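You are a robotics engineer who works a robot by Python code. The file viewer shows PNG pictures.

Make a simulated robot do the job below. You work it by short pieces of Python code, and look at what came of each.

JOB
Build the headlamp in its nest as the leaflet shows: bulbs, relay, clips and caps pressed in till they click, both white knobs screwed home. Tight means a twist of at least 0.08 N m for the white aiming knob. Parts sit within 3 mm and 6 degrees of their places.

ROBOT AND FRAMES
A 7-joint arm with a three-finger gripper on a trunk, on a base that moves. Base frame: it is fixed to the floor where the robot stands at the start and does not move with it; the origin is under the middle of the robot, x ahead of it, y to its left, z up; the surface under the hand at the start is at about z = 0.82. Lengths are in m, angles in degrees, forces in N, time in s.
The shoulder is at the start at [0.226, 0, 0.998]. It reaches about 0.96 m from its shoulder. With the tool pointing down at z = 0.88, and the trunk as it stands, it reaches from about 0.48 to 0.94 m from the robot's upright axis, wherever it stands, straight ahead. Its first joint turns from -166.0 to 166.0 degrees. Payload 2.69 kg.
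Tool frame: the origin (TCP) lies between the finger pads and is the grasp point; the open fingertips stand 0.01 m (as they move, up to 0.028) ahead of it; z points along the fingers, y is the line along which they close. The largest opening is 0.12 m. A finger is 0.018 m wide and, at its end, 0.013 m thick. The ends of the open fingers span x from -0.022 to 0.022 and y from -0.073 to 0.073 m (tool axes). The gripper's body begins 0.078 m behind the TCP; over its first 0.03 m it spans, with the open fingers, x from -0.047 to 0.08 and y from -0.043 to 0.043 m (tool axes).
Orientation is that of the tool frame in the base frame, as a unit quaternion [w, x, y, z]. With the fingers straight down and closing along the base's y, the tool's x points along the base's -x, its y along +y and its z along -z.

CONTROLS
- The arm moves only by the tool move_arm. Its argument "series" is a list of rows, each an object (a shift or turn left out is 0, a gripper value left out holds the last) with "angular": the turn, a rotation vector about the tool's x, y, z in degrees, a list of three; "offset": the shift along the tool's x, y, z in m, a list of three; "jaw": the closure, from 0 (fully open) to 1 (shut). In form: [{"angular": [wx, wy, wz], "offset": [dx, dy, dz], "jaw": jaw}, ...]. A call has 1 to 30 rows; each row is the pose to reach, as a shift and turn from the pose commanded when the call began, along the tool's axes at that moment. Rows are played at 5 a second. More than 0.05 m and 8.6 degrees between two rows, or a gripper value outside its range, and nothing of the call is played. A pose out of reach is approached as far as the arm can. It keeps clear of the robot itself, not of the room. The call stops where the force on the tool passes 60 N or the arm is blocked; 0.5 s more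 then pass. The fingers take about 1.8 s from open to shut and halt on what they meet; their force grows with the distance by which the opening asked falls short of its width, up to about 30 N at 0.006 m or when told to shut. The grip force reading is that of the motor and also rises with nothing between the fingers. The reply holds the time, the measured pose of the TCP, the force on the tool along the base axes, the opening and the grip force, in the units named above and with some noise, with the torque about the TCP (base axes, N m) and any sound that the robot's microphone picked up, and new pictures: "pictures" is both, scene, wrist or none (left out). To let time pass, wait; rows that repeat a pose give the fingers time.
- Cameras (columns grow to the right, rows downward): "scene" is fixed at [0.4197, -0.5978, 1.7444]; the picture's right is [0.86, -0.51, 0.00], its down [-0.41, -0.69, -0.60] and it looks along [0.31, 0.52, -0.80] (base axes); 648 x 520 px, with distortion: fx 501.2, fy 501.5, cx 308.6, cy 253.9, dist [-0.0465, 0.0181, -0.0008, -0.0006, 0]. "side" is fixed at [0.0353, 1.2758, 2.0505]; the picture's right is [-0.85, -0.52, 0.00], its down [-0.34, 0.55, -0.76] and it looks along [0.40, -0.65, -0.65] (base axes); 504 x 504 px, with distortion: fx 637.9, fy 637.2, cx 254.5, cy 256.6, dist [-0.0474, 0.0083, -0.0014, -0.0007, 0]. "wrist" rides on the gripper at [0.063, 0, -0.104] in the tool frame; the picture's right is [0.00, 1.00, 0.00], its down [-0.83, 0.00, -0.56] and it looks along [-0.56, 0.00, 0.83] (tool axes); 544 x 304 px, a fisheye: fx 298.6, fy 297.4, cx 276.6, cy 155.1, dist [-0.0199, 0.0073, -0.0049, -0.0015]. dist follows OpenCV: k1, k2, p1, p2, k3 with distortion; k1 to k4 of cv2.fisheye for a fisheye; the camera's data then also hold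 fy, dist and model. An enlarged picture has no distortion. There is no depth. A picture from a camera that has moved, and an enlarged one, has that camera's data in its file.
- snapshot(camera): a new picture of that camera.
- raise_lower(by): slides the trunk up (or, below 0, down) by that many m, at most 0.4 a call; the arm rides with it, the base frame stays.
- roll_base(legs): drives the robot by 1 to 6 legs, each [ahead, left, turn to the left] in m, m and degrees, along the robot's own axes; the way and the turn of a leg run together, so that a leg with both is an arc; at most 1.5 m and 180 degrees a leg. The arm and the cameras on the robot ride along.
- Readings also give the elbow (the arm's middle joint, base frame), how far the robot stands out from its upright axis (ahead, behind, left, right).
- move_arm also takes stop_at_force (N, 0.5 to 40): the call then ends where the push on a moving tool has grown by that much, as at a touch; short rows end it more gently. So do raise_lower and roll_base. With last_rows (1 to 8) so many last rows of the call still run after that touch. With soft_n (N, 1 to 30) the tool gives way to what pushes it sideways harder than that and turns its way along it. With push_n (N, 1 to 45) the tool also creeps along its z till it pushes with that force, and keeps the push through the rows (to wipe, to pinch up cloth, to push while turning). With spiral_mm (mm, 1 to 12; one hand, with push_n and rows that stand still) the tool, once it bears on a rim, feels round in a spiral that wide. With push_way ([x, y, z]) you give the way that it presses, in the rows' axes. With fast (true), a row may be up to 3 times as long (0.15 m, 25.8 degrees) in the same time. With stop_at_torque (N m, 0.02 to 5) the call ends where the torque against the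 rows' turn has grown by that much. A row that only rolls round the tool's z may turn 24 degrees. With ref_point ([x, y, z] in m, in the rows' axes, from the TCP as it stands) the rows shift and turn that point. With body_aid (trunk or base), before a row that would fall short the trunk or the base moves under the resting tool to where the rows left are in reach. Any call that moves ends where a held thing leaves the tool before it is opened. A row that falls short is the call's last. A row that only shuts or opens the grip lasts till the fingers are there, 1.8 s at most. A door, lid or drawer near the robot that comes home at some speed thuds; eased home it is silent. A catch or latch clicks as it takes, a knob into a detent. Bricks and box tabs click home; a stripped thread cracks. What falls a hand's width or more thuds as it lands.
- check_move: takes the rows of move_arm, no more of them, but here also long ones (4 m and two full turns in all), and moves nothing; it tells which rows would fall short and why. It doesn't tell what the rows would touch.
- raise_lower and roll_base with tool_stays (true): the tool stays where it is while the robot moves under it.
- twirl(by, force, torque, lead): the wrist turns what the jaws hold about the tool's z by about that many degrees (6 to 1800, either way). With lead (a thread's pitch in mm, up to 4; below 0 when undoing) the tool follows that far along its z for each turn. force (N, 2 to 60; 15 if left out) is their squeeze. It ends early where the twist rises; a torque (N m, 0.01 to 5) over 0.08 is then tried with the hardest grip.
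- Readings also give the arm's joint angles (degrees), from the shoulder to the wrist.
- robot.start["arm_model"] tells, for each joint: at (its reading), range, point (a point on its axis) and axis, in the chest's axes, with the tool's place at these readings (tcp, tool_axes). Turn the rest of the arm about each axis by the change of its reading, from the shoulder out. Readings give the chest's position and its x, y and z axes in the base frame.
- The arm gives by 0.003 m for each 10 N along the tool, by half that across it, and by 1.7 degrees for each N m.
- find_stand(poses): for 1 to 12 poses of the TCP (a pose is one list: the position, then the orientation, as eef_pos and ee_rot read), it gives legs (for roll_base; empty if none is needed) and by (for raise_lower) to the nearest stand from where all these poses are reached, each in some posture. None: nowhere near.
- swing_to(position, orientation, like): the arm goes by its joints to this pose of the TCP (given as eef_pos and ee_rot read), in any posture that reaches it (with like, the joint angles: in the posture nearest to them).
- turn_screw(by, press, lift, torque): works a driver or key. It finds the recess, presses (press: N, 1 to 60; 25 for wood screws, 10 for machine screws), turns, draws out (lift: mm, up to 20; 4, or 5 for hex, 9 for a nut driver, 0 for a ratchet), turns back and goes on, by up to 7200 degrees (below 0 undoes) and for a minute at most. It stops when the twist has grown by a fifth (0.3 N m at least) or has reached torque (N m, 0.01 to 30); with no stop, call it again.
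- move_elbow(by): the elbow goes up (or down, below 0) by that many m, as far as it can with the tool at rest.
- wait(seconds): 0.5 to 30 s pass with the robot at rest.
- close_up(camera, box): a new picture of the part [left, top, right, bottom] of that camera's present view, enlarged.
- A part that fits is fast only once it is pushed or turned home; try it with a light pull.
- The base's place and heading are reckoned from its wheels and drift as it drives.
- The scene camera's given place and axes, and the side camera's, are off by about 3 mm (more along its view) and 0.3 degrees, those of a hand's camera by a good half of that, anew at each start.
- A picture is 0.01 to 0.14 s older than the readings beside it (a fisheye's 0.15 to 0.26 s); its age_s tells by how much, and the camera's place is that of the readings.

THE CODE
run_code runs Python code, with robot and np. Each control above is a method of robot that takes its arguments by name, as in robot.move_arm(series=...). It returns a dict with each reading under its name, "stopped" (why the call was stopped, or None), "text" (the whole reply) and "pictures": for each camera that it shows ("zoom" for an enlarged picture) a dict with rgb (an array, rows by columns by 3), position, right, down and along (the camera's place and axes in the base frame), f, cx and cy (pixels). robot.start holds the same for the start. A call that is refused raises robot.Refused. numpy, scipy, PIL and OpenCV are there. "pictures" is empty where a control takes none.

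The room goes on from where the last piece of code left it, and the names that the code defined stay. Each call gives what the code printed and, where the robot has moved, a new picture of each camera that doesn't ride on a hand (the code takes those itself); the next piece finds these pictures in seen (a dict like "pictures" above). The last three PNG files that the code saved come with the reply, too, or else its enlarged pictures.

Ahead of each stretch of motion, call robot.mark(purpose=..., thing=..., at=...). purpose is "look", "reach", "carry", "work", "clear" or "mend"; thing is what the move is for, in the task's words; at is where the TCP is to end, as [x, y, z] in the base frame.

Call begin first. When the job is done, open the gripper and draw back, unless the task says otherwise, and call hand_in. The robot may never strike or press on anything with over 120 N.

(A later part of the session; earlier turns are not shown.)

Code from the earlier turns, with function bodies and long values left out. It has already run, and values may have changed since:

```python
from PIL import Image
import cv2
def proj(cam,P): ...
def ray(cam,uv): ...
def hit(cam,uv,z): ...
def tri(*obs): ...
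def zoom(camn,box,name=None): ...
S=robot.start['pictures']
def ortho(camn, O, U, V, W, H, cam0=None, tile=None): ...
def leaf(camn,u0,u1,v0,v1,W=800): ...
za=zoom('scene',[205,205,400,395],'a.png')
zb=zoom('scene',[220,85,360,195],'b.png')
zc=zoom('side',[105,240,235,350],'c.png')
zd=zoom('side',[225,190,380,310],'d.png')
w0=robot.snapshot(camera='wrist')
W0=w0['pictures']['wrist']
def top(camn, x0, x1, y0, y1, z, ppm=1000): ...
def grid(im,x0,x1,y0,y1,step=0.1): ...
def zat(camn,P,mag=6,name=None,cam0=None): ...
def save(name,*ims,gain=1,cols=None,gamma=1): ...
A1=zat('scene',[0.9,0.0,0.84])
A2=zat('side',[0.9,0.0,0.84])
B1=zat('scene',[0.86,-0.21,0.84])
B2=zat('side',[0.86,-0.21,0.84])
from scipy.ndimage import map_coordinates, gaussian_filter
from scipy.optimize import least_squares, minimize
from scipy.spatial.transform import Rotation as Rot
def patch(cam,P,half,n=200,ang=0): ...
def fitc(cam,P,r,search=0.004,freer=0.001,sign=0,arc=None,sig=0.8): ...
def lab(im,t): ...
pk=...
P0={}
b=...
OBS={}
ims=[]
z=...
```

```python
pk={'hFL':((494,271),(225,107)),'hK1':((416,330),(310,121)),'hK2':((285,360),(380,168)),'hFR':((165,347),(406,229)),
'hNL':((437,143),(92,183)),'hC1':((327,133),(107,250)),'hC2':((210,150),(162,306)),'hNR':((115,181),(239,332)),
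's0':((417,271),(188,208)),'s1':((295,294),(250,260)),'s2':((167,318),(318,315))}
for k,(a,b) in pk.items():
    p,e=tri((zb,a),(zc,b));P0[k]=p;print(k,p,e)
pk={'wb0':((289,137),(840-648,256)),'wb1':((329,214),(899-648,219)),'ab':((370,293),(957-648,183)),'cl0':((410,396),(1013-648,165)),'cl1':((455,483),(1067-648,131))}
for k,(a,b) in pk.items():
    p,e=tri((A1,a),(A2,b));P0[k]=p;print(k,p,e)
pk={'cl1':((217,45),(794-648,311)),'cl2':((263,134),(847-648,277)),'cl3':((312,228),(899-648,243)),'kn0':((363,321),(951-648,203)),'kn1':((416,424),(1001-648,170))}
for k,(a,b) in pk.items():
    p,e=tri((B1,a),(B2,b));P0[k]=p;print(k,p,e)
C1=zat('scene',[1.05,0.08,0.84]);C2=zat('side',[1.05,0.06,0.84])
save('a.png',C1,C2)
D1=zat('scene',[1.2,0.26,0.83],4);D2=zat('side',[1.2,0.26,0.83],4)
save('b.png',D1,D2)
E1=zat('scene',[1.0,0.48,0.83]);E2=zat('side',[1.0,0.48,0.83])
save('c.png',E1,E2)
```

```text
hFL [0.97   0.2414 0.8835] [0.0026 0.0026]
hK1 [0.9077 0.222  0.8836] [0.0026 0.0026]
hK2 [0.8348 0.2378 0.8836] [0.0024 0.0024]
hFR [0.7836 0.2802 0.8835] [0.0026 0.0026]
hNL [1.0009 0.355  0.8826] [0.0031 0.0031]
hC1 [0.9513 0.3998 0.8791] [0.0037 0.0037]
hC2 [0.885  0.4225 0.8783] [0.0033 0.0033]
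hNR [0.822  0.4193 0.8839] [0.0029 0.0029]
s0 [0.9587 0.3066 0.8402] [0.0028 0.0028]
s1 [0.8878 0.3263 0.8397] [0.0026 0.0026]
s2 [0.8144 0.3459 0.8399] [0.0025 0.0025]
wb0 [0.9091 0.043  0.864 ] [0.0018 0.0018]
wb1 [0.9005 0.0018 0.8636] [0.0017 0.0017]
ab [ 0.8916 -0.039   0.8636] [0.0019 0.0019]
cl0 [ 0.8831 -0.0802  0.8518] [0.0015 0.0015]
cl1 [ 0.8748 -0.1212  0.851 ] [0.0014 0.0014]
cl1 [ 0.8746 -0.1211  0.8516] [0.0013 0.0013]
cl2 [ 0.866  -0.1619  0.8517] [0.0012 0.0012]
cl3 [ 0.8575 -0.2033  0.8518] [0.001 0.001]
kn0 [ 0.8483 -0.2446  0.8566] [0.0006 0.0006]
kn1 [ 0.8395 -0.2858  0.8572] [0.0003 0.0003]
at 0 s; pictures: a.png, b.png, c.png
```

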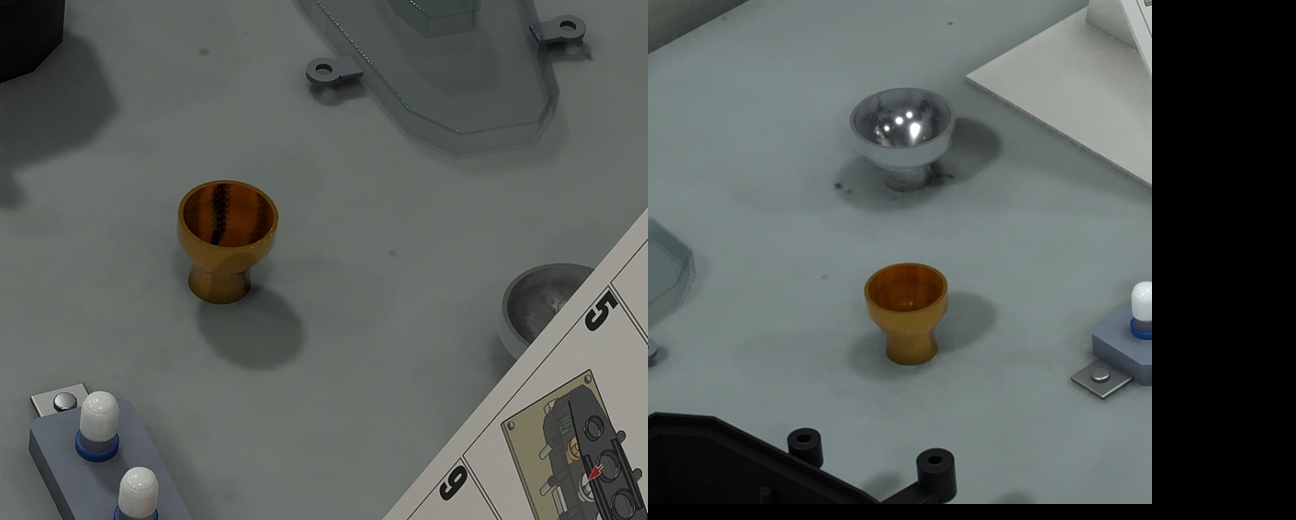

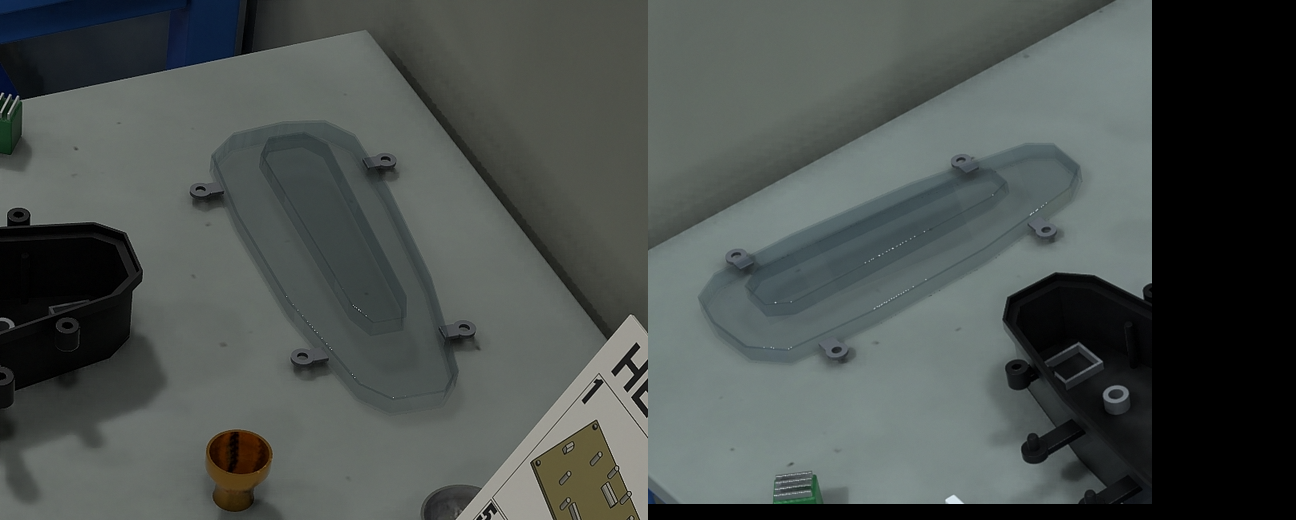

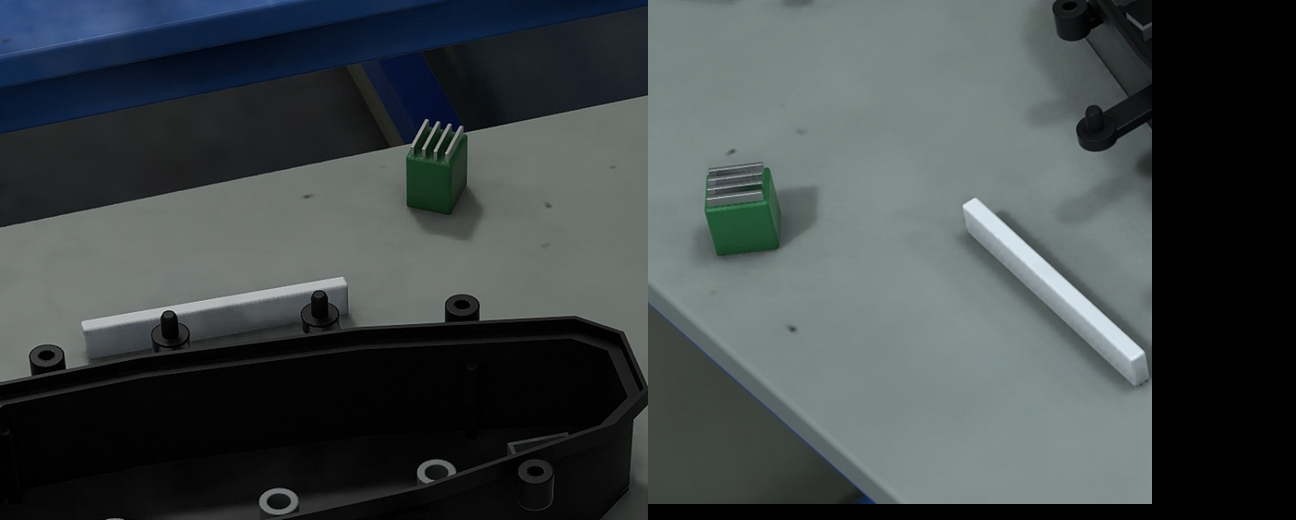

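```python
def T(k,*o):
    p,e=tri(*o);P0[k]=p;print(k,p,e)
T('ar',(C1,(227,214)),(C2,(906-648,287)))
T('cr0',(C1,(564,305)),(C2,(901-648,118)))
T('lA',(D1,(200,188)),(D2,(835-648,350)));T('lB',(D1,(387,159)),(D2,(736-648,257)))
T('lC',(D1,(301,356)),(D2,(1046-648,231)));T('lD',(D1,(465,328)),(D2,(962-648,160)))
T('g0a',(E1,(84,324)),(E2,(1137-648,352)));T('g0b',(E1,(345,281)),(E2,(972-648,203)))
F1=zat('scene',[0.72,0.27,0.83],5);F2=zat('side',[0.72,0.27,0.83],5)
save('a.png',F1,F2)
G1=zat('scene',[0.72,0.53,0.83],6);G2=zat('side',[0.72,0.53,0.83],6)
save('b.png',G1,G2)
H1=zat('scene',[0.64,-0.38,0.83],4);H2=zat('side',[0.64,-0.38,0.83],6)
save('c.png',H1,H2)
```

```text
ar [1.0133 0.1042 0.8633] [0.0019 0.0019]
cr0 [ 1.1005 -0.01    0.8647] [0.0016 0.0016]
lA [1.1669 0.3695 0.8324] [0.0029 0.0029]
lB [1.307  0.3278 0.8307] [0.0039 0.0039]
lC [1.124  0.1836 0.8316] [0.0024 0.0024]
lD [1.238  0.1487 0.8318] [0.0027 0.0027]
g0a [0.8667 0.48   0.8422] [0.0031 0.0031]
g0b [0.9899 0.4463 0.8403] [0.004 0.004]
at 0 s; pictures: a.png, b.png, c.png
```

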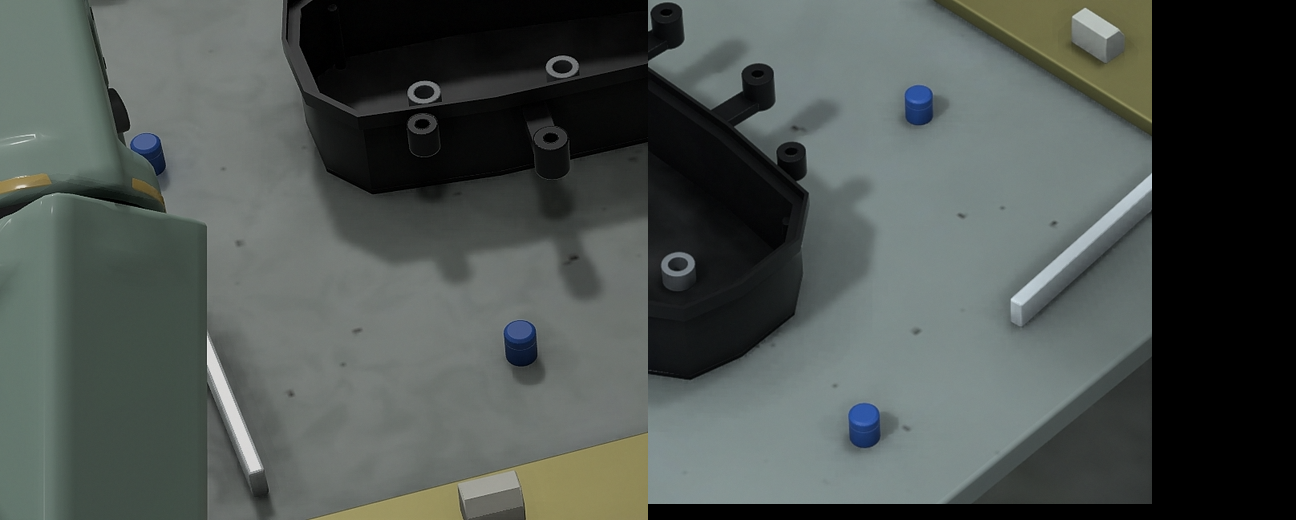

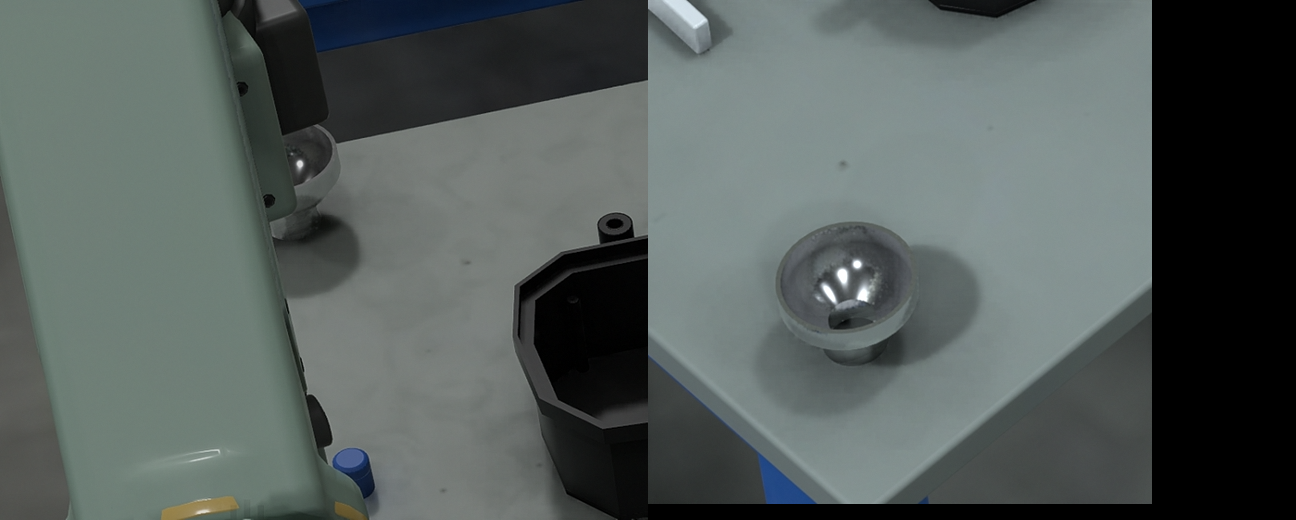

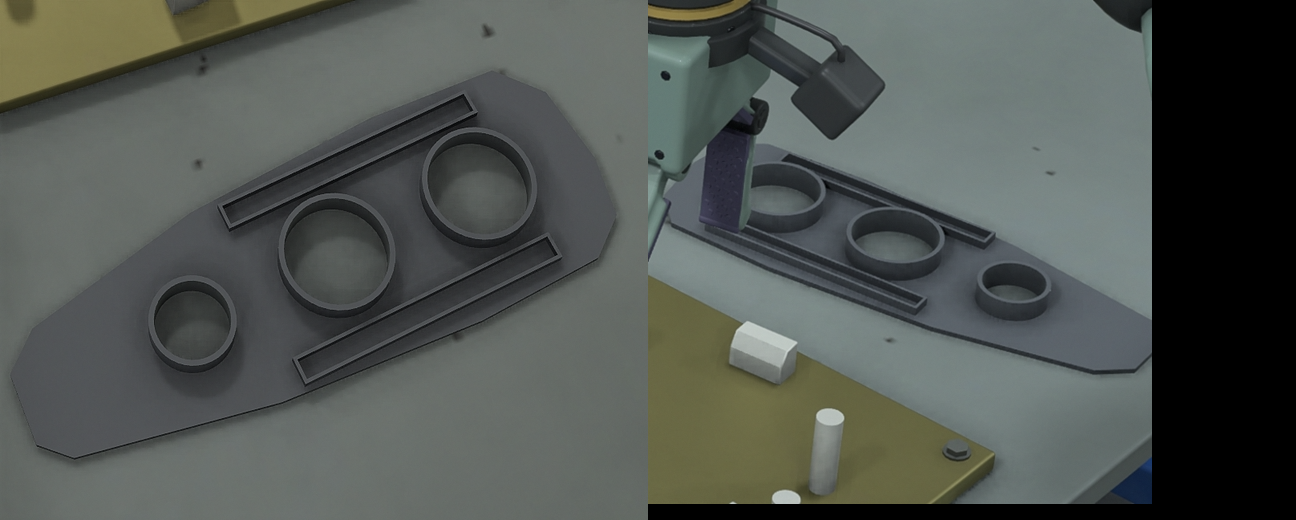

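```python
T('cap0',(F1,(520,330)),(F2,(919-648,93)));T('cap1',(G1,(351,459)),(F2,(864-648,412)))
T('bz0',(H1,(193,320)),(H2,(1013-648,281)));T('bz1',(H1,(337,250)),(H2,(895-648,236)))
P0['bz2']=hit(H1,(479,183),P0['bz1'][2]);P0['cr1']=hit(G2,(848-648,277),P0['cr0'][2]);print(P0['bz2'],P0['cr1'])
T('g1a',(F1,(256,470)),(zd,(192,395)));P0['g1b']=hit(F2,(1017-648,300),P0['g1a'][2]);print(P0['g1b'])
spec={'s0':(0.0045,-1),'s1':(0.0045,-1),'s2':(0.0045,-1),'hFL':(0.003,-1),'hFR':(0.003,-1),'hNL':(0.003,-1),'hNR':(0.003,-1),'hK1':(0.003,-1),'hK2':(0.003,-1),
'lA':(0.0035,0),'lB':(0.0035,0),'lC':(0.0035,0),'lD':(0.0035,0),'bz0':(0.0175,1),'bz1':(0.025,1),'cap0':(0.006,0),'cap1':(0.006,0),'ar':(0.021,0),'kn0':(0.0125,0),'kn1':(0.0125,0)}
ims=[]
for k,(rr,sg) in spec.items():
    for cn in ['scene','side']:
        z=zat(cn,P0[k],6)
        if k in('bz0','bz1'): sg=-1
        f=fitc(z,P0[k],rr,search=0.005,sign=sg,freer=0.001)
        OBS[k,cn]=f;ims.append(lab(f['im'],k+' '+cn));print(k,cn,f['C'].round(4),round(f['r'],5),round(f['s'],2))
save('a.png',*ims,cols=8,gamma=0.6)
```

```text
cap0 [0.776  0.1667 0.8409] [0.0023 0.0023]
cap1 [0.6703 0.3843 0.8411] [0.0028 0.0028]
bz0 [ 0.5719 -0.3758  0.8386] [0.0001 0.0001]
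bz1 [ 0.6453 -0.3827  0.8378] [0.0005 0.0005]
[ 0.72093419 -0.39045774  0.8378    ] [0.71070368 0.57226659 0.8647    ]
g1a [0.6265 0.1526 0.8393] [0.0027 0.0027]
[0.64262978 0.27566735 0.8393    ]
s0 scene [0.9617 0.3077 0.8402] 0.00519 10.73
s0 side [0.9553 0.3085 0.8402] 0.00515 10.07
s1 scene [0.8905 0.3275 0.8397] 0.00524 12.2
s1 side [0.8842 0.3274 0.8397] 0.00514 10.53
s2 scene [0.8168 0.3472 0.8399] 0.00527 12.36
s2 side [0.8108 0.3475 0.8399] 0.00514 10.85
hFL scene [0.973  0.2428 0.8835] 0.00323 10.55
hFL side [0.9671 0.2428 0.8835] 0.00289 8.61
hFR scene [0.7862 0.2814 0.8835] 0.00339 11.5
hFR side [0.781  0.2809 0.8835] 0.00294 9.0
hNL scene [1.0053 0.3582 0.8826] 0.00318 10.72
hNL side [0.9984 0.356  0.8826] 0.00294 8.79
hNR scene [0.8247 0.4212 0.8839] 0.0033 11.45
hNR side [0.8183 0.421  0.8839] 0.00297 8.84
hK1 scene [0.9105 0.2236 0.8836] 0.00329 10.92
hK1 side [0.9051 0.2235 0.8836] 0.00291 8.78
hK2 scene [0.8368 0.2393 0.8836] 0.00338 11.07
hK2 side [0.8315 0.2393 0.8836] 0.00294 8.87
lA scene [1.17   0.3706 0.8324] 0.00365 6.47
lA side [1.1623 0.37   0.8324] 0.00354 7.28
lB scene [1.3115 0.3314 0.8307] 0.00361 6.23
lB side [1.3032 0.3283 0.8307] 0.00364 5.54
lC scene [1.1279 0.1845 0.8316] 0.0037 6.48
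lC side [1.1223 0.1834 0.8316] 0.00356 6.59
lD scene [1.2415 0.1512 0.8318] 0.00367 6.26
lD side [1.237  0.1502 0.8318] 0.00236 5.45
bz0 scene [ 0.5718 -0.3754  0.8386] 0.01741 8.23
bz0 side [ 0.5713 -0.3758  0.8386] 0.01726 7.92
bz1 scene [ 0.6455 -0.3825  0.8378] 0.02441 7.44
bz1 side [ 0.6454 -0.3841  0.8378] 0.0243 6.33
cap0 scene [0.7784 0.1685 0.8409] 0.00647 5.31
cap0 side [0.7743 0.1674 0.8409] 0.0068 4.25
cap1 scene [0.6729 0.387  0.8411] 0.00642 5.34
cap1 side [0.6677 0.3853 0.8411] 0.0069 4.3
ar scene [1.017  0.1049 0.8633] 0.01979 6.19
ar side [1.0119 0.1057 0.8633] 0.01966 6.16
kn0 scene [ 0.8498 -0.2444  0.8566] 0.01304 6.07
kn0 side [ 0.8483 -0.2452  0.8566] 0.01323 6.14
kn1 scene [ 0.8407 -0.2857  0.8572] 0.01305 6.33
kn1 side [ 0.8395 -0.2856  0.8572] 0.01314 5.45
at 0 s; pictures: a.png
```

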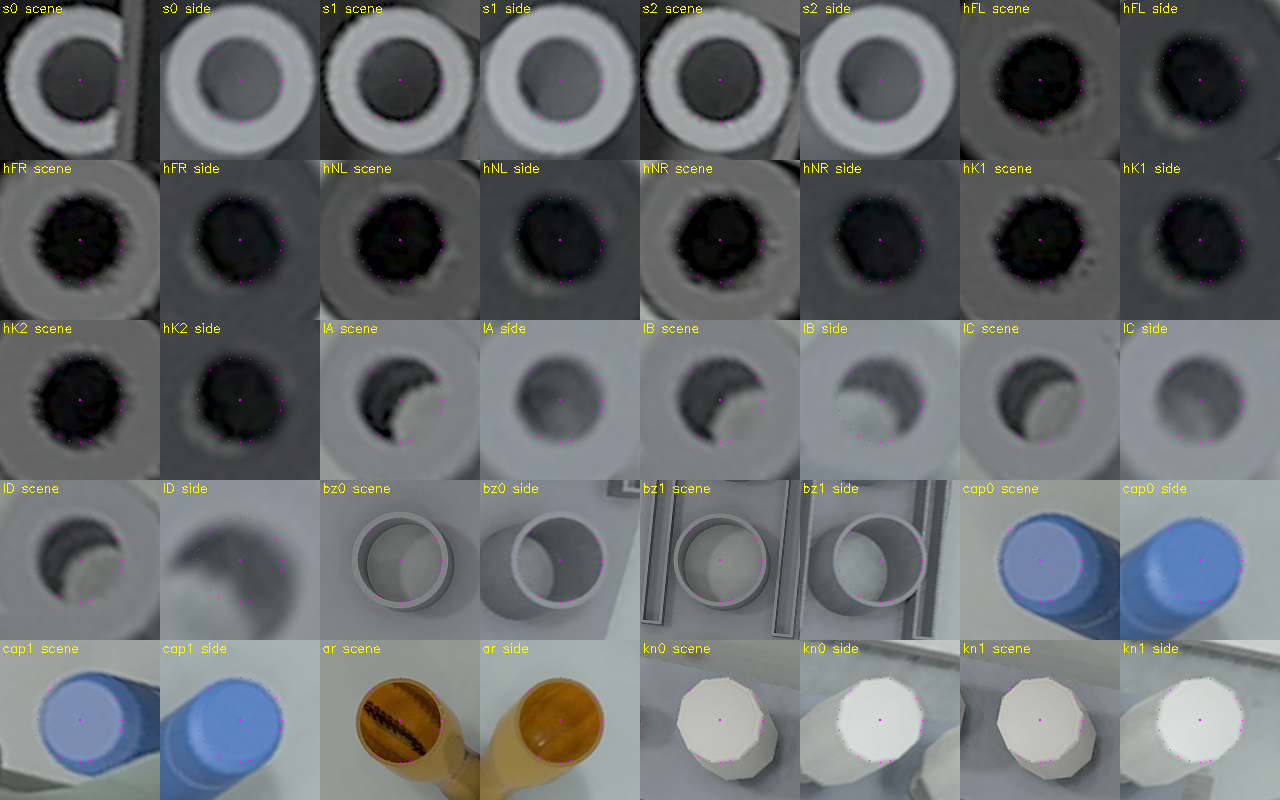

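```python
def q2R(q): return Rot.from_quat([q[1],q[2],q[3],q[0]]).as_matrix()
def camR(c): return np.stack([c['right'],c['down'],c['along']],1)
ims=[]
for k,(rr,sg) in {'s1':(0.0052,-1),'s2':(0.0052,-1),'ar':(0.0197,0),'cap0':(0.0065,0),'bz0':(0.0174,-1),'bz1':(0.0244,-1)}.items():
    z=zat('wrist',P0[k],4)
    f=fitc(z,P0[k]+[-0.005,0,0],rr,search=0.006,sign=sg,freer=0)
    OBS[k,'wrist']=f;ims.append(lab(f['im'],k));print(k,f['C'].round(4),round(f['s'],2))
f=fitc(zat('side',P0['lD']),P0['lD']+[-.002,0,0],0.0036,search=0.003,sign=-1,freer=0);OBS['lD','side']=f;ims.append(f['im'])
save('a.png',*ims,gamma=0.7)
# observation store
VIEW={'w0':dict(R=camR(W0),t=W0['position'],stand=0)}
STAND=[np.zeros(2)]
DB=[]
for (k,cn),f in OBS.items():
    sg=0.00025 if k[:3] not in('cap','kn0','kn1','ar') else 0.0005
    if cn=='wrist' and k in('bz0','bz1'): sg=0.0008
    DB.append(dict(k=k,cam=cn if cn!='wrist' else 'w0',o=f['o'],d=f['dir'],sg=sg))
LEVEL=[['nFL','nFR','nNL','nNR'],['nK1','nK2'],['nC1','nC2'],['s0','s1','s2'],['hFL','hFR','hNL','hNR'],['hK1','hK2'],['lA','lB','lC','lD'],['cap0','cap1'],['bz0','bz1'],['kn0','kn1']]
CAL={}
def rv(v): return Rot.from_rotvec(v).as_matrix()
def Rz(a): a=np.radians(a);return np.array([[np.cos(a),-np.sin(a),0],[np.sin(a),np.cos(a),0],[0,0,1]])
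def stand_T(s,cal=None):
    cal=CAL if cal is None else cal
    x=cal.get(('st',s),np.zeros(3));R=Rz(np.degrees(x[2]));c=np.r_[STAND[s],0]
    return R,c+np.r_[x[:2],0]-R@c
def corr(cn,cal=None):
    # returns (R,t): true = R@reported+t for things attached to that camera
    cal=CAL if cal is None else cal
    if cn in('scene','side'):
        x=cal.get(cn,np.zeros(6));R=rv(x[3:]);o=S[cn]['position'];return R,o+x[:3]-R@o
    v=VIEW[cn];x=cal.get('wrist',np.zeros(6));n=cal.get(('n',cn),np.zeros(6))
    R=v['R']@rv(x[3:])@v['R'].T;t=v['t']+v['R']@x[:3]-R@v['t']
    c=v['t']+0.12*v['R'][:,2];Rn=rv(n[3:]);R,t=Rn@R,Rn@(t-c)+c+n[:3]
    Rs,ts=stand_T(v['stand'],cal)
    return Rs@R,Rs@t+ts
PT={};EXTRA=[];NOISE=[0.0003,0.0012]
def bundle(verbose=True):
    names=sorted({o['k'] for o in DB});used=sorted({o['cam'] for o in DB}-{'scene','side'})
    keys=[('scene',6),('side',6),('wrist',6)]+[(('st',s),3) for s in range(1,len(STAND))]+[(('n',v),6) for v in used]
    x0=np.concatenate([CAL.get(k,np.zeros(n)) for k,n in keys]+[PT.get(k,P0.get(k)) for k in names])
    ix={k:i for i,k in enumerate(names)};cams=['scene','side']+used;ci={c:i for i,c in enumerate(cams)}
    O=np.array([o['o'] for o in DB]);D=np.array([o['d'] for o in DB]);SG=np.array([o['sg'] for o in DB]);I=np.array([ix[o['k']] for o in DB]);J=np.array([ci[o['cam']] for o in DB])
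    def unpack(x):
        cal={};i=0
        for k,n in keys: cal[k]=x[i:i+n];i+=n
        return cal,x[i:].reshape(-1,3)
    def obsres(cal,X):
        Ts=[corr(c,cal) for c in cams];R=np.array([t[0] for t in Ts])[J];t=np.array([t[1] for t in Ts])[J]
        o=np.einsum('nij,nj->ni',R,O)+t;d=np.einsum('nij,nj->ni',R,D);v=X[I]-o
        return v-d*(v*d).sum(1,keepdims=True)
    def res(x):
        cal,X=unpack(x);e=obsres(cal,X)/SG[:,None]
        n=np.linalg.norm(e,axis=1,keepdims=True);e=e/np.sqrt(np.sqrt(1+(n/2)**2))
        out=[e.ravel()]
        for k,n in keys:
            if k in('scene','side'): s=np.r_[[0.0035]*3,[np.radians(.25)]*3]
            elif k=='wrist': s=np.r_[[0.0015]*3,[np.radians(.17)]*3]
            elif k[0]=='st': s=np.array([.02,.02,.03])
            else: s=np.r_[[NOISE[0]]*3,[NOISE[1]]*3]
            out.append(cal[k]/s)
        for g in LEVEL:
            zz=np.array([X[ix[k],2] for k in g if k in ix])
            if len(zz)>1: out.append((zz-zz.mean())/0.0001)
        out.append((X-np.array([P0[k] for k in names])).ravel()/0.05)
        for fn in EXTRA: out.append(fn(cal,{k:X[ix[k]] for k in names}))
        return np.concatenate(out)
    o=least_squares(res,x0,x_scale=1e-3,max_nfev=25)
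    cal,X=unpack(o.x);CAL.update(cal);PT.update({k:X[ix[k]].copy() for k in names})
    e=np.linalg.norm(obsres(cal,X),axis=1)
    if verbose:
        for k,n in keys:
            if k[0]!='n': print(k,(cal[k][:3 if n==6 else 2]*1000).round(2),np.degrees(cal[k][3 if n==6 else 2:]).round(3))
        print('rms mm',np.sqrt((e**2).mean())*1000,[(DB[i]['k'],DB[i]['cam'],round(e[i]*1000,2)) for i in np.argsort(-e)[:6]])
bundle()
for k,v in PT.items():print(k,v.round(4))
```

```text
s1 [0.8783 0.3241 0.8397] 10.47
s2 [0.8107 0.3477 0.8399] 2.44
ar [1.0054 0.1039 0.8633] 6.14
cap0 [0.7697 0.1659 0.8409] 3.97
bz0 [ 0.5682 -0.3765  0.8386] 8.92
bz1 [ 0.642  -0.3844  0.8378] 7.0
scene [ 0.17  0.16 -0.03] [-0.117  0.194  0.242]
side [ 0.04 -0.7   1.04] [ 0.066  0.042 -0.089]
wrist [ 0.1  -0.02  0.17] [-0.102  0.024  0.12 ]
rms mm 0.5286780663617004 [('s2', 'w0', np.float64(4.22)), ('bz1', 'w0', np.float64(0.35)), ('bz0', 'w0', np.float64(0.34)), ('s1', 'w0', np.float64(0.33)), ('ar', 'w0', np.float64(0.27)), ('ar', 'scene', np.float64(0.21))]
ar [1.0099 0.1041 0.8616]
bz0 [ 0.568  -0.3763  0.8371]
bz1 [ 0.6416 -0.3834  0.8371]
cap0 [0.7717 0.1666 0.84  ]
cap1 [0.6656 0.3845 0.84  ]
hFL [0.9653 0.2414 0.882 ]
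hFR [0.7791 0.2797 0.882 ]
hK1 [0.9032 0.2222 0.8821]
hK2 [0.8297 0.2379 0.8821]
hNL [0.9961 0.3552 0.882 ]
hNR [0.817  0.4194 0.882 ]
kn0 [ 0.8446 -0.2449  0.8561]
kn1 [ 0.8361 -0.2859  0.8561]
lA [1.1604 0.3686 0.8311]
lB [1.2995 0.328  0.8311]
lC [1.1192 0.1829 0.8311]
lD [1.2323 0.1499 0.8311]
nC1 [ 0.5951 -0.0331  0.8719]
nC2 [ 0.5769 -0.1007  0.872 ]
nFL [ 0.7521 -0.0048  0.8789]
nFR [ 0.725  -0.193   0.8789]
nK1 [ 0.775  -0.0658  0.874 ]
nK2 [ 0.7637 -0.1401  0.874 ]
nNL [0.6368 0.0194 0.8789]
nNR [ 0.5833 -0.1634  0.8789]
s0 [0.954  0.3067 0.838 ]
s1 [0.8826 0.3259 0.838 ]
s2 [0.8094 0.346  0.838 ]
at 0 s; pictures: a.png
```

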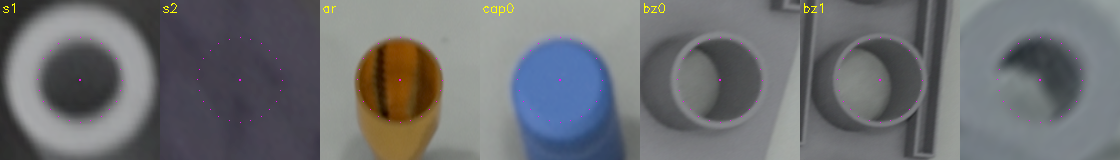

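```python
DB[:]=[o for o in DB if not(o['k']=='s2' and o['cam']=='w0')]
bundle()
def cc(c,cn):
    R,t=corr(cn);c=dict(c);c['position']=R@c['position']+t
    for k in('right','down','along'):c[k]=R@c[k]
    return c
def zf_(cn,P,mag=6): return cc(zat(cn,P,mag),cn)
# housing frame
def fit2d(A,B):
    A=np.array(A)[:,:2];B=np.array(B)[:,:2];a=A-A.mean(0);b=B-B.mean(0)
    th=np.arctan2((a[:,0]*b[:,1]-a[:,1]*b[:,0]).sum(),(a*b).sum());R=Rz(np.degrees(th))[:2,:2]
    t=B.mean(0)-R@A.mean(0);return np.degrees(th),t,(A@R.T+t-B)
d=PT['s0']-PT['s2'];hang=np.degrees(np.arctan2(d[1],d[0]));print('housing ang',hang)
HL={k:Rz(-hang)@(PT[k]-np.r_[PT['s1'][:2],0.82]) for k in ['s0','s1','s2','hFL','hFR','hNL','hNR','hK1','hK2']}
for k,v in HL.items():print(k,(v*1000).round(1))
ks=['FL','FR','NL','NR','K1','K2']
nang,nt,e=fit2d([HL['h'+k] for k in ks],[PT['n'+k] for k in ks]);print(nang,nt,(e*1000).round(2))
for k in['nC1','nC2']:print(k,(Rz(-nang)@(PT[k]-np.r_[nt,0.82])*1000).round(1))
def rect(cn,C,ang,l,w,z,ppm=3000,tiles=2):
    # top view, image right = direction ang, image up = ang+90
    ex=Rz(ang)[:,0];ey=Rz(ang)[:,1];out=[]
    for i in range(tiles):
        c=np.r_[C[:2],z]+ex*l*((i+.5)/tiles-.5);lw=l/tiles
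        W=int(round(lw*ppm));H=int(round(w*ppm))
        uu,vv=np.meshgrid((np.arange(W)+.5)/ppm-lw/2,w/2-(np.arange(H)+.5)/ppm)
        Q=c+uu.reshape(-1,1)*ex+vv.reshape(-1,1)*ey
        if isinstance(cn,str):
            p=proj(S[cn],Q[[0,W-1,-W,-1]]);hh,ww=S[cn]['rgb'].shape[:2]
            z_=cc(zoom(cn,[max(0,p[:,0].min()-5),max(0,p[:,1].min()-5),min(ww,p[:,0].max()+5),min(hh,p[:,1].max()+5)]),cn)
        else: z_=cn
        m=proj(z_,Q).astype(np.float32).reshape(H,W,2);out.append(cv2.remap(z_['rgb'],m[...,0],m[...,1],cv2.INTER_CUBIC))
    return np.hstack(out)
def ticks(im,ppm,step=0.01,every=2):
    im=im.copy();H,W=im.shape[:2]
    for i in range(-40,41):
        u=int(round(W/2+i*step*ppm));v=int(round(H/2-i*step*ppm))
        if 0<=u<W:
            cv2.line(im,(u,0),(u,6),(255,255,0),1)
            if i%every==0:cv2.putText(im,str(int(round(i*step*1000))),(u-10,18),0,0.35,(255,255,0))
        if 0<=v<H:
            cv2.line(im,(0,v),(6,v),(255,255,0),1)
            if i%every==0:cv2.putText(im,str(int(round(i*step*1000))),(8,v+4),0,0.35,(255,255,0))
    return im
def gam(im,g): return (255*(im/255.)**g).astype(np.uint8)
save('a.png',ticks(gam(rect('scene',PT['s1'],hang,0.36,0.2,0.882),.5),3000))
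save('b.png',ticks(gam(rect('side',PT['s1'],hang,0.36,0.2,0.834),.5),3000))
save('c.png',ticks(rect('scene',nt,nang,0.38,0.26,0.83),3000))
```

```text
scene [-0.09  0.37 -0.24] [-0.129  0.191  0.24 ]
side [-0.37 -0.56  1.14] [ 0.077  0.047 -0.08 ]
wrist [0.04 0.1  0.21] [-0.059  0.058  0.158]
rms mm 0.08965524465940014 [('ar', 'w0', np.float64(0.28)), ('ar', 'scene', np.float64(0.21)), ('cap1', 'scene', np.float64(0.17)), ('cap1', 'side', np.float64(0.17)), ('cap0', 'w0', np.float64(0.16)), ('bz0', 'w0', np.float64(0.16))]
housing ang -15.159546905145339
s0 [74.   0.  17.4]
s1 [ 0.   0.  17.4]
s2 [-76.    0.   17.4]
hFL [101.9 -60.   61.5]
hFR [-87.9 -71.8  61.5]
hNL [101.9  57.9  61.5]
hNR [-87.8  73.   61.5]
hK1 [ 47.  -94.8  61.6]
hK2 [-28.1 -98.9  61.5]
78.21032269911004 [ 0.67252093 -0.09218387] [[ 0.06 -0.06]
 [-0.07  0.02]
 [-0.03 -0.13]
 [ 0.    0.04]
 [ 0.04  0.08]
 [ 0.    0.05]]
nC1 [42.2 88.1 51.4]
nC2 [-27.8  92.   51.5]
at 0 s; pictures: a.png, b.png, c.png
```

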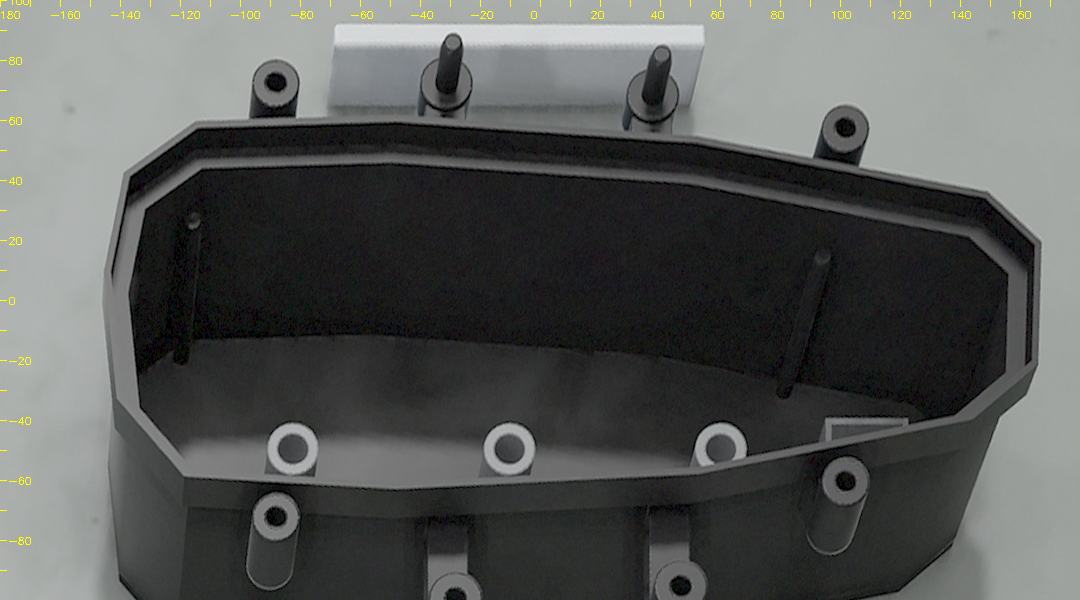

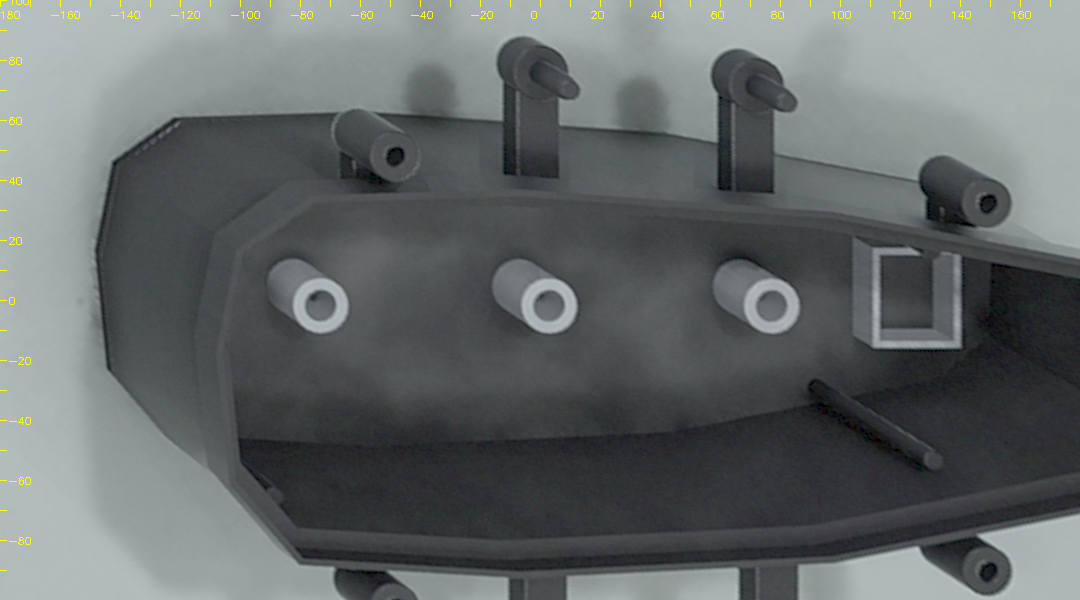

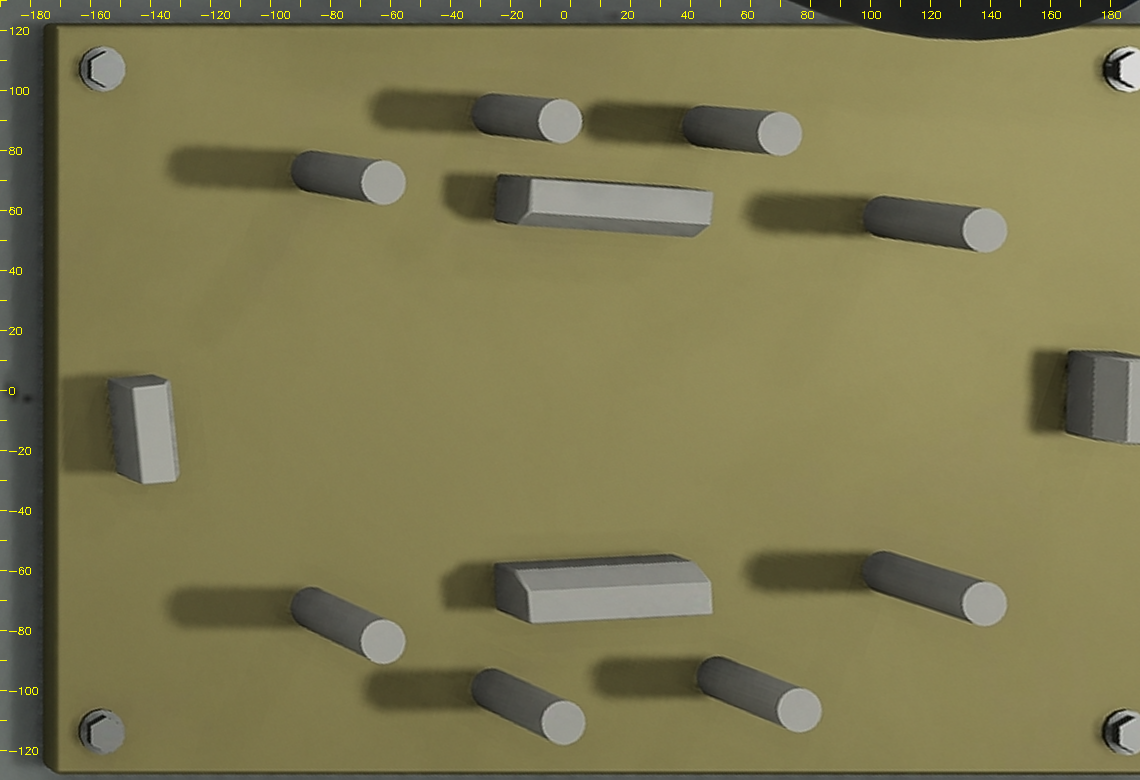

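```python
F1c,F2c=cc(F1,'scene'),cc(F2,'side');E1c,E2c=cc(E1,'scene'),cc(E2,'side')
print('specks',tri((F1c,(357,330.5)),(F2c,(961.5-648,215.5))),tri((F1c,(291,393.5)),(F2c,(1053.5-648,223.5))),tri((F1c,(239.5,243)),(F2c,(916-648,331))))
rel=hit(E2c,(741-648,180),0.855);print(rel)
def crop(c,P,half,out=520):
    u,v=proj(c,P)[0];s=out/(2*half)
    M=np.array([[s,0,out/2-u*s],[0,s,out/2-v*s]]);d=dict(c)
    d['rgb']=cv2.warpAffine(c['rgb'],M,(out,out),flags=cv2.INTER_CUBIC)
    d['f']=c['f']*s;d['cx']=c['cx']*s+M[0,2];d['cy']=c['cy']*s+M[1,2];d.pop('fy',None)
    return d
R1=crop(zf_('scene',rel),rel-[0,0,.015],65);R2=crop(zf_('side',rel),rel-[0,0,.015],65)
save('a.png',R1,R2,gamma=0.7)
pk_=PT['s1']+Rz(hang)@[0.124,0,-0.003]
K1=crop(zf_('scene',pk_),pk_,65);K2=crop(zf_('side',pk_),pk_,65)
save('b.png',K1,K2,gamma=0.6)
tcp0=np.array(robot.start['eef_pos'])
Z1=zf_('scene',tcp0+[0,0,0.1],3);Z2=zf_('side',tcp0+[0,0,0.1],3.5)
save('c.png',Z1,Z2)
```

```text
specks (array([0.7078, 0.2227, 0.8215]), array([0., 0.])) (array([0.6615, 0.2015, 0.8212]), array([0., 0.])) (array([0.6824, 0.3088, 0.8214]), array([0., 0.]))
[1.06797475 0.50029004 0.855     ]
at 0 s; pictures: a.png, b.png, c.png
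```

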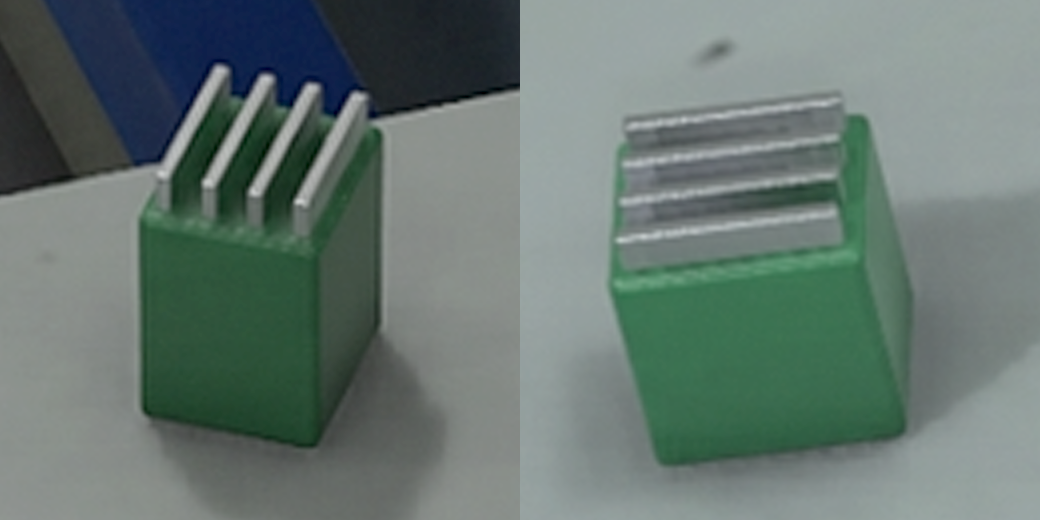

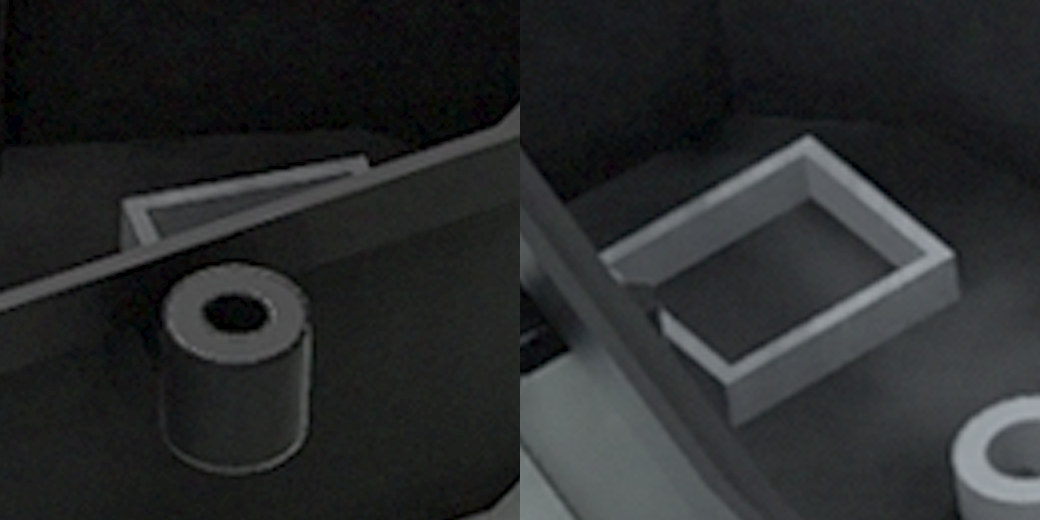

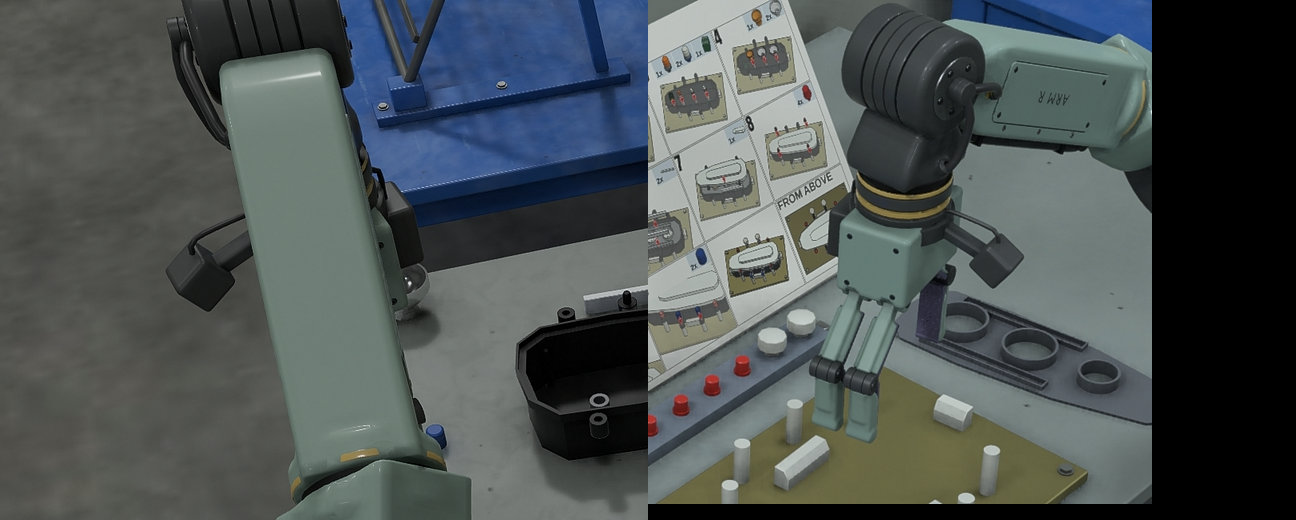

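```python
ZT=0.8214
def toH(p): return (Rz(-hang)@(p-np.r_[PT['s1'][:2],ZT])*1000).round(1)
a=tri((K1,(123,201)),(K2,(727-520,383)));b=tri((K1,(364,156)),(K2,(596-520,258)));print(a,b,toH(a[0]),toH(b[0]))
zp=a[0][2]
for uv in [(727,383),(955,255),(808,134),(730,366),(925,256),(806,153)]:print(toH(hit(K2,(uv[0]-520,uv[1]),zp)))
print('relay bottom', [hit(R1,uv,ZT).round(4) for uv in [(141,415),(316,449),(382,328)]],[hit(R2,(uv[0]-520,uv[1]),ZT).round(4) for uv in [(658,467),(906,436)]])
print('fin',tri((R1,(163,174)),(R2,(835-520,206))),tri((R1,(222,65)),(R2,(619-520,237))),tri((R1,(360,93)),(R2,(627-520,122))),tri((R1,(303,203)),(R2,(841-520,96))))
print('top',tri((R1,(140,215)),(R2,(864-520,255))),tri((R1,(382,132)),(R2,(620-520,146))))
AM=robot.start['arm_model'];Q0=np.array(AM['at']);AP=np.array(AM['point']);AX=np.array(AM['axis']);AX/=np.linalg.norm(AX,axis=1,keepdims=True);QR=np.array(AM['range'])
def fk(q):
    R=np.eye(3);t=np.zeros(3);pts=[]
    for i in range(7):
        pts.append(R@AP[i]+t)
        Ri=rv(AX[i]*np.radians(q[i]-Q0[i]));t=R@(AP[i]-Ri@AP[i])+t;R=R@Ri
    return R@np.array(AM['tcp'])+t,R@np.array(AM['tool_axes']).T,np.array(pts)
def Rd(psi): return Rz(psi)@np.diag([1.,-1,-1])
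def ik(p,R,base,q0=None,zc=0.9976):
    Rb=Rz(base[2]);c=np.r_[base[:2],0]+Rb@[0.1248,0,zc]
    pl=Rb.T@(np.array(p)-c);Rl=Rb.T@R;q0=Q0 if q0 is None else q0
    def f(q):
        a,b,_=fk(q);return np.r_[(a-pl)*1000,Rot.from_matrix(b@Rl.T).as_rotvec()*300,(q-q0)*0.002,(q[1]-112)*0.01]
    o=least_squares(f,np.clip(q0,QR[:,0]+.1,QR[:,1]-.1),bounds=(QR[:,0],QR[:,1]))
    return o.x,np.linalg.norm(o.fun[:6]),(fk(o.x)[2]@Rb.T+c)
TA=-11.79
def tw(u,v): return (Rz(TA)@[u,v,0])[:2]
def base_for(u,v,h): return np.r_[tw(u,v)-0.2248*Rz(h)[:2,0],h]
tg={'hous':([.8826,.3259,.855],-15),'nest':([.6725,-.0922,.865],78),'nestHi':([.6725,-.0922,.96],78),'s0':([.688,-.02,.88],78),'pocket':([.698,.029,.87],78),'s2':([.657,-.167,.88],78),'wb0':([.905,.043,.87],78),
'relay':([1.069,.5,.865],40),'relayHi':([1.069,.5,.93],40),'ar':([1.01,.104,.87],78),'cr0':([1.097,-.01,.87],78),'cr0Hi':([1.097,-.01,.93],78),'cr1':([.707,.572,.87],78),'bez':([.6416,-.383,.855],-5)}
for bs in [base_for(.41,.33,-25),base_for(.41,.33,-12)]:
    print(bs.round(3))
    for k,(p,psi) in tg.items():
        q,e,pts=ik(p,Rd(psi),bs,np.array([50,110,-80,90,-60,100,0.]));print(k,q.round(0),round(e,1),pts[3].round(2))
```

```text
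(array([0.9954, 0.3124, 0.8325]), array([0.0001, 0.0001])) (array([1.0224, 0.3039, 0.8334]), array([0.0003, 0.0003])) [112.5  16.2  11.1] [140.8  15.1  12. ]
[112.6  16.2  11.1]
[112.3 -16.7  11.1]
[142.  -16.9  11.1]
[114.8  14.2  11.1]
[114.6 -14.   11.1]
[139.3 -14.7  11.1]
relay bottom [array([1.0521, 0.5029, 0.8214]), array([1.0675, 0.4857, 0.8214]), array([1.0875, 0.5028, 0.8214])] [array([1.0726, 0.5198, 0.8214]), array([1.0522, 0.5017, 0.8214])]
fin (array([1.0546, 0.5014, 0.8566]), array([0., 0.])) (array([1.0722, 0.5172, 0.8564]), array([0.0003, 0.0003])) (array([1.0842, 0.5035, 0.8564]), array([0.0002, 0.0002])) (array([1.0667, 0.4878, 0.8562]), array([0.0002, 0.0002]))
top (array([1.0514, 0.5019, 0.8513]), array([0.0003, 0.0003])) (array([1.0872, 0.5028, 0.8503]), array([0., 0.]))
[  0.265   0.334 -25.   ]
hous [ 24. 112. -89. 118. -69.  81.  82.] 0.0 [0.71 0.01 1.14]
nest [ 98. 110. -84. 124. -70.  84. -78.] 0.0 [ 0.31 -0.06  1.13]
nestHi [ 97. 110. -70. 117. -63.  98. -78.] 0.0 [ 0.32 -0.06  1.13]
s0 [ 95. 110. -77. 132. -67.  86. -65.] 0.0 [ 0.33 -0.07  1.13]
pocket [ 91. 110. -77. 137. -67.  84. -56.] 0.0 [ 0.35 -0.08  1.13]
s2 [ 99. 110. -86. 112. -70.  87. -90.] 0.0 [ 0.31 -0.06  1.12]
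wb0 [ 54. 111. -89. 106. -70.  85. -52.] 0.0 [ 0.57 -0.08  1.13]
relay [ -20.  109. -106.   59.  -65.   87.   10.] 0.0 [0.81 0.24 1.11]
relayHi [-21. 111. -99.  53. -68.  95.   9.] 0.0 [0.81 0.25 1.12]
ar [ 34. 110. -95.  88. -69.  86. -51.] 0.0 [ 0.68 -0.03  1.12]
cr0 [  20.  108. -108.   49.  -65.   89.  -77.] 0.0 [0.74 0.02 1.1 ]
cr0Hi [  18.  109. -101.   43.  -69.   97.  -79.] 0.0 [0.74 0.03 1.11]
cr1 [-16. 112. -85. 120. -68.  83.  33.] 0.0 [0.8  0.22 1.14]
bez [  79.  109. -107.   62.  -65.   85.  -41.] 0.0 [ 0.42 -0.1   1.11]
[  0.249   0.286 -12.   ]
hous [ 37. 112. -89. 118. -69.  81.  82.] 0.0 [0.71 0.01 1.14]
nest [111. 110. -84. 124. -70.  84. -78.] 0.0 [ 0.31 -0.06  1.13]
nestHi [110. 110. -70. 117. -63.  98. -78.] 0.0 [ 0.32 -0.06  1.13]
s0 [108. 110. -77. 132. -67.  86. -65.] 0.0 [ 0.33 -0.07  1.13]
pocket [104. 110. -77. 137. -67.  84. -56.] 0.0 [ 0.35 -0.08  1.13]
s2 [112. 110. -86. 112. -70.  87. -90.] 0.0 [ 0.31 -0.06  1.12]
wb0 [ 67. 111. -89. 106. -70.  85. -52.] 0.0 [ 0.57 -0.08  1.13]
relay [  -7.  109. -107.   59.  -65.   87.   10.] 0.0 [0.81 0.24 1.11]
relayHi [ -8. 111. -99.  53. -68.  95.   9.] 0.0 [0.81 0.25 1.12]
ar [ 47. 110. -95.  88. -69.  86. -51.] 0.0 [ 0.68 -0.03  1.12]
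cr0 [  33.  108. -108.   49.  -65.   89.  -77.] 0.0 [0.74 0.02 1.1 ]
cr0Hi [  31.  109. -101.   43.  -69.   97.  -79.] 0.0 [0.74 0.03 1.11]
cr1 [ -3. 112. -85. 120. -68.  83.  33.] 0.0 [0.8  0.22 1.14]
bez [  92.  110. -107.   62.  -65.   85.  -41.] 0.0 [ 0.42 -0.1   1.11]
at 0 s; pictures: none, as the robot has not moved
```

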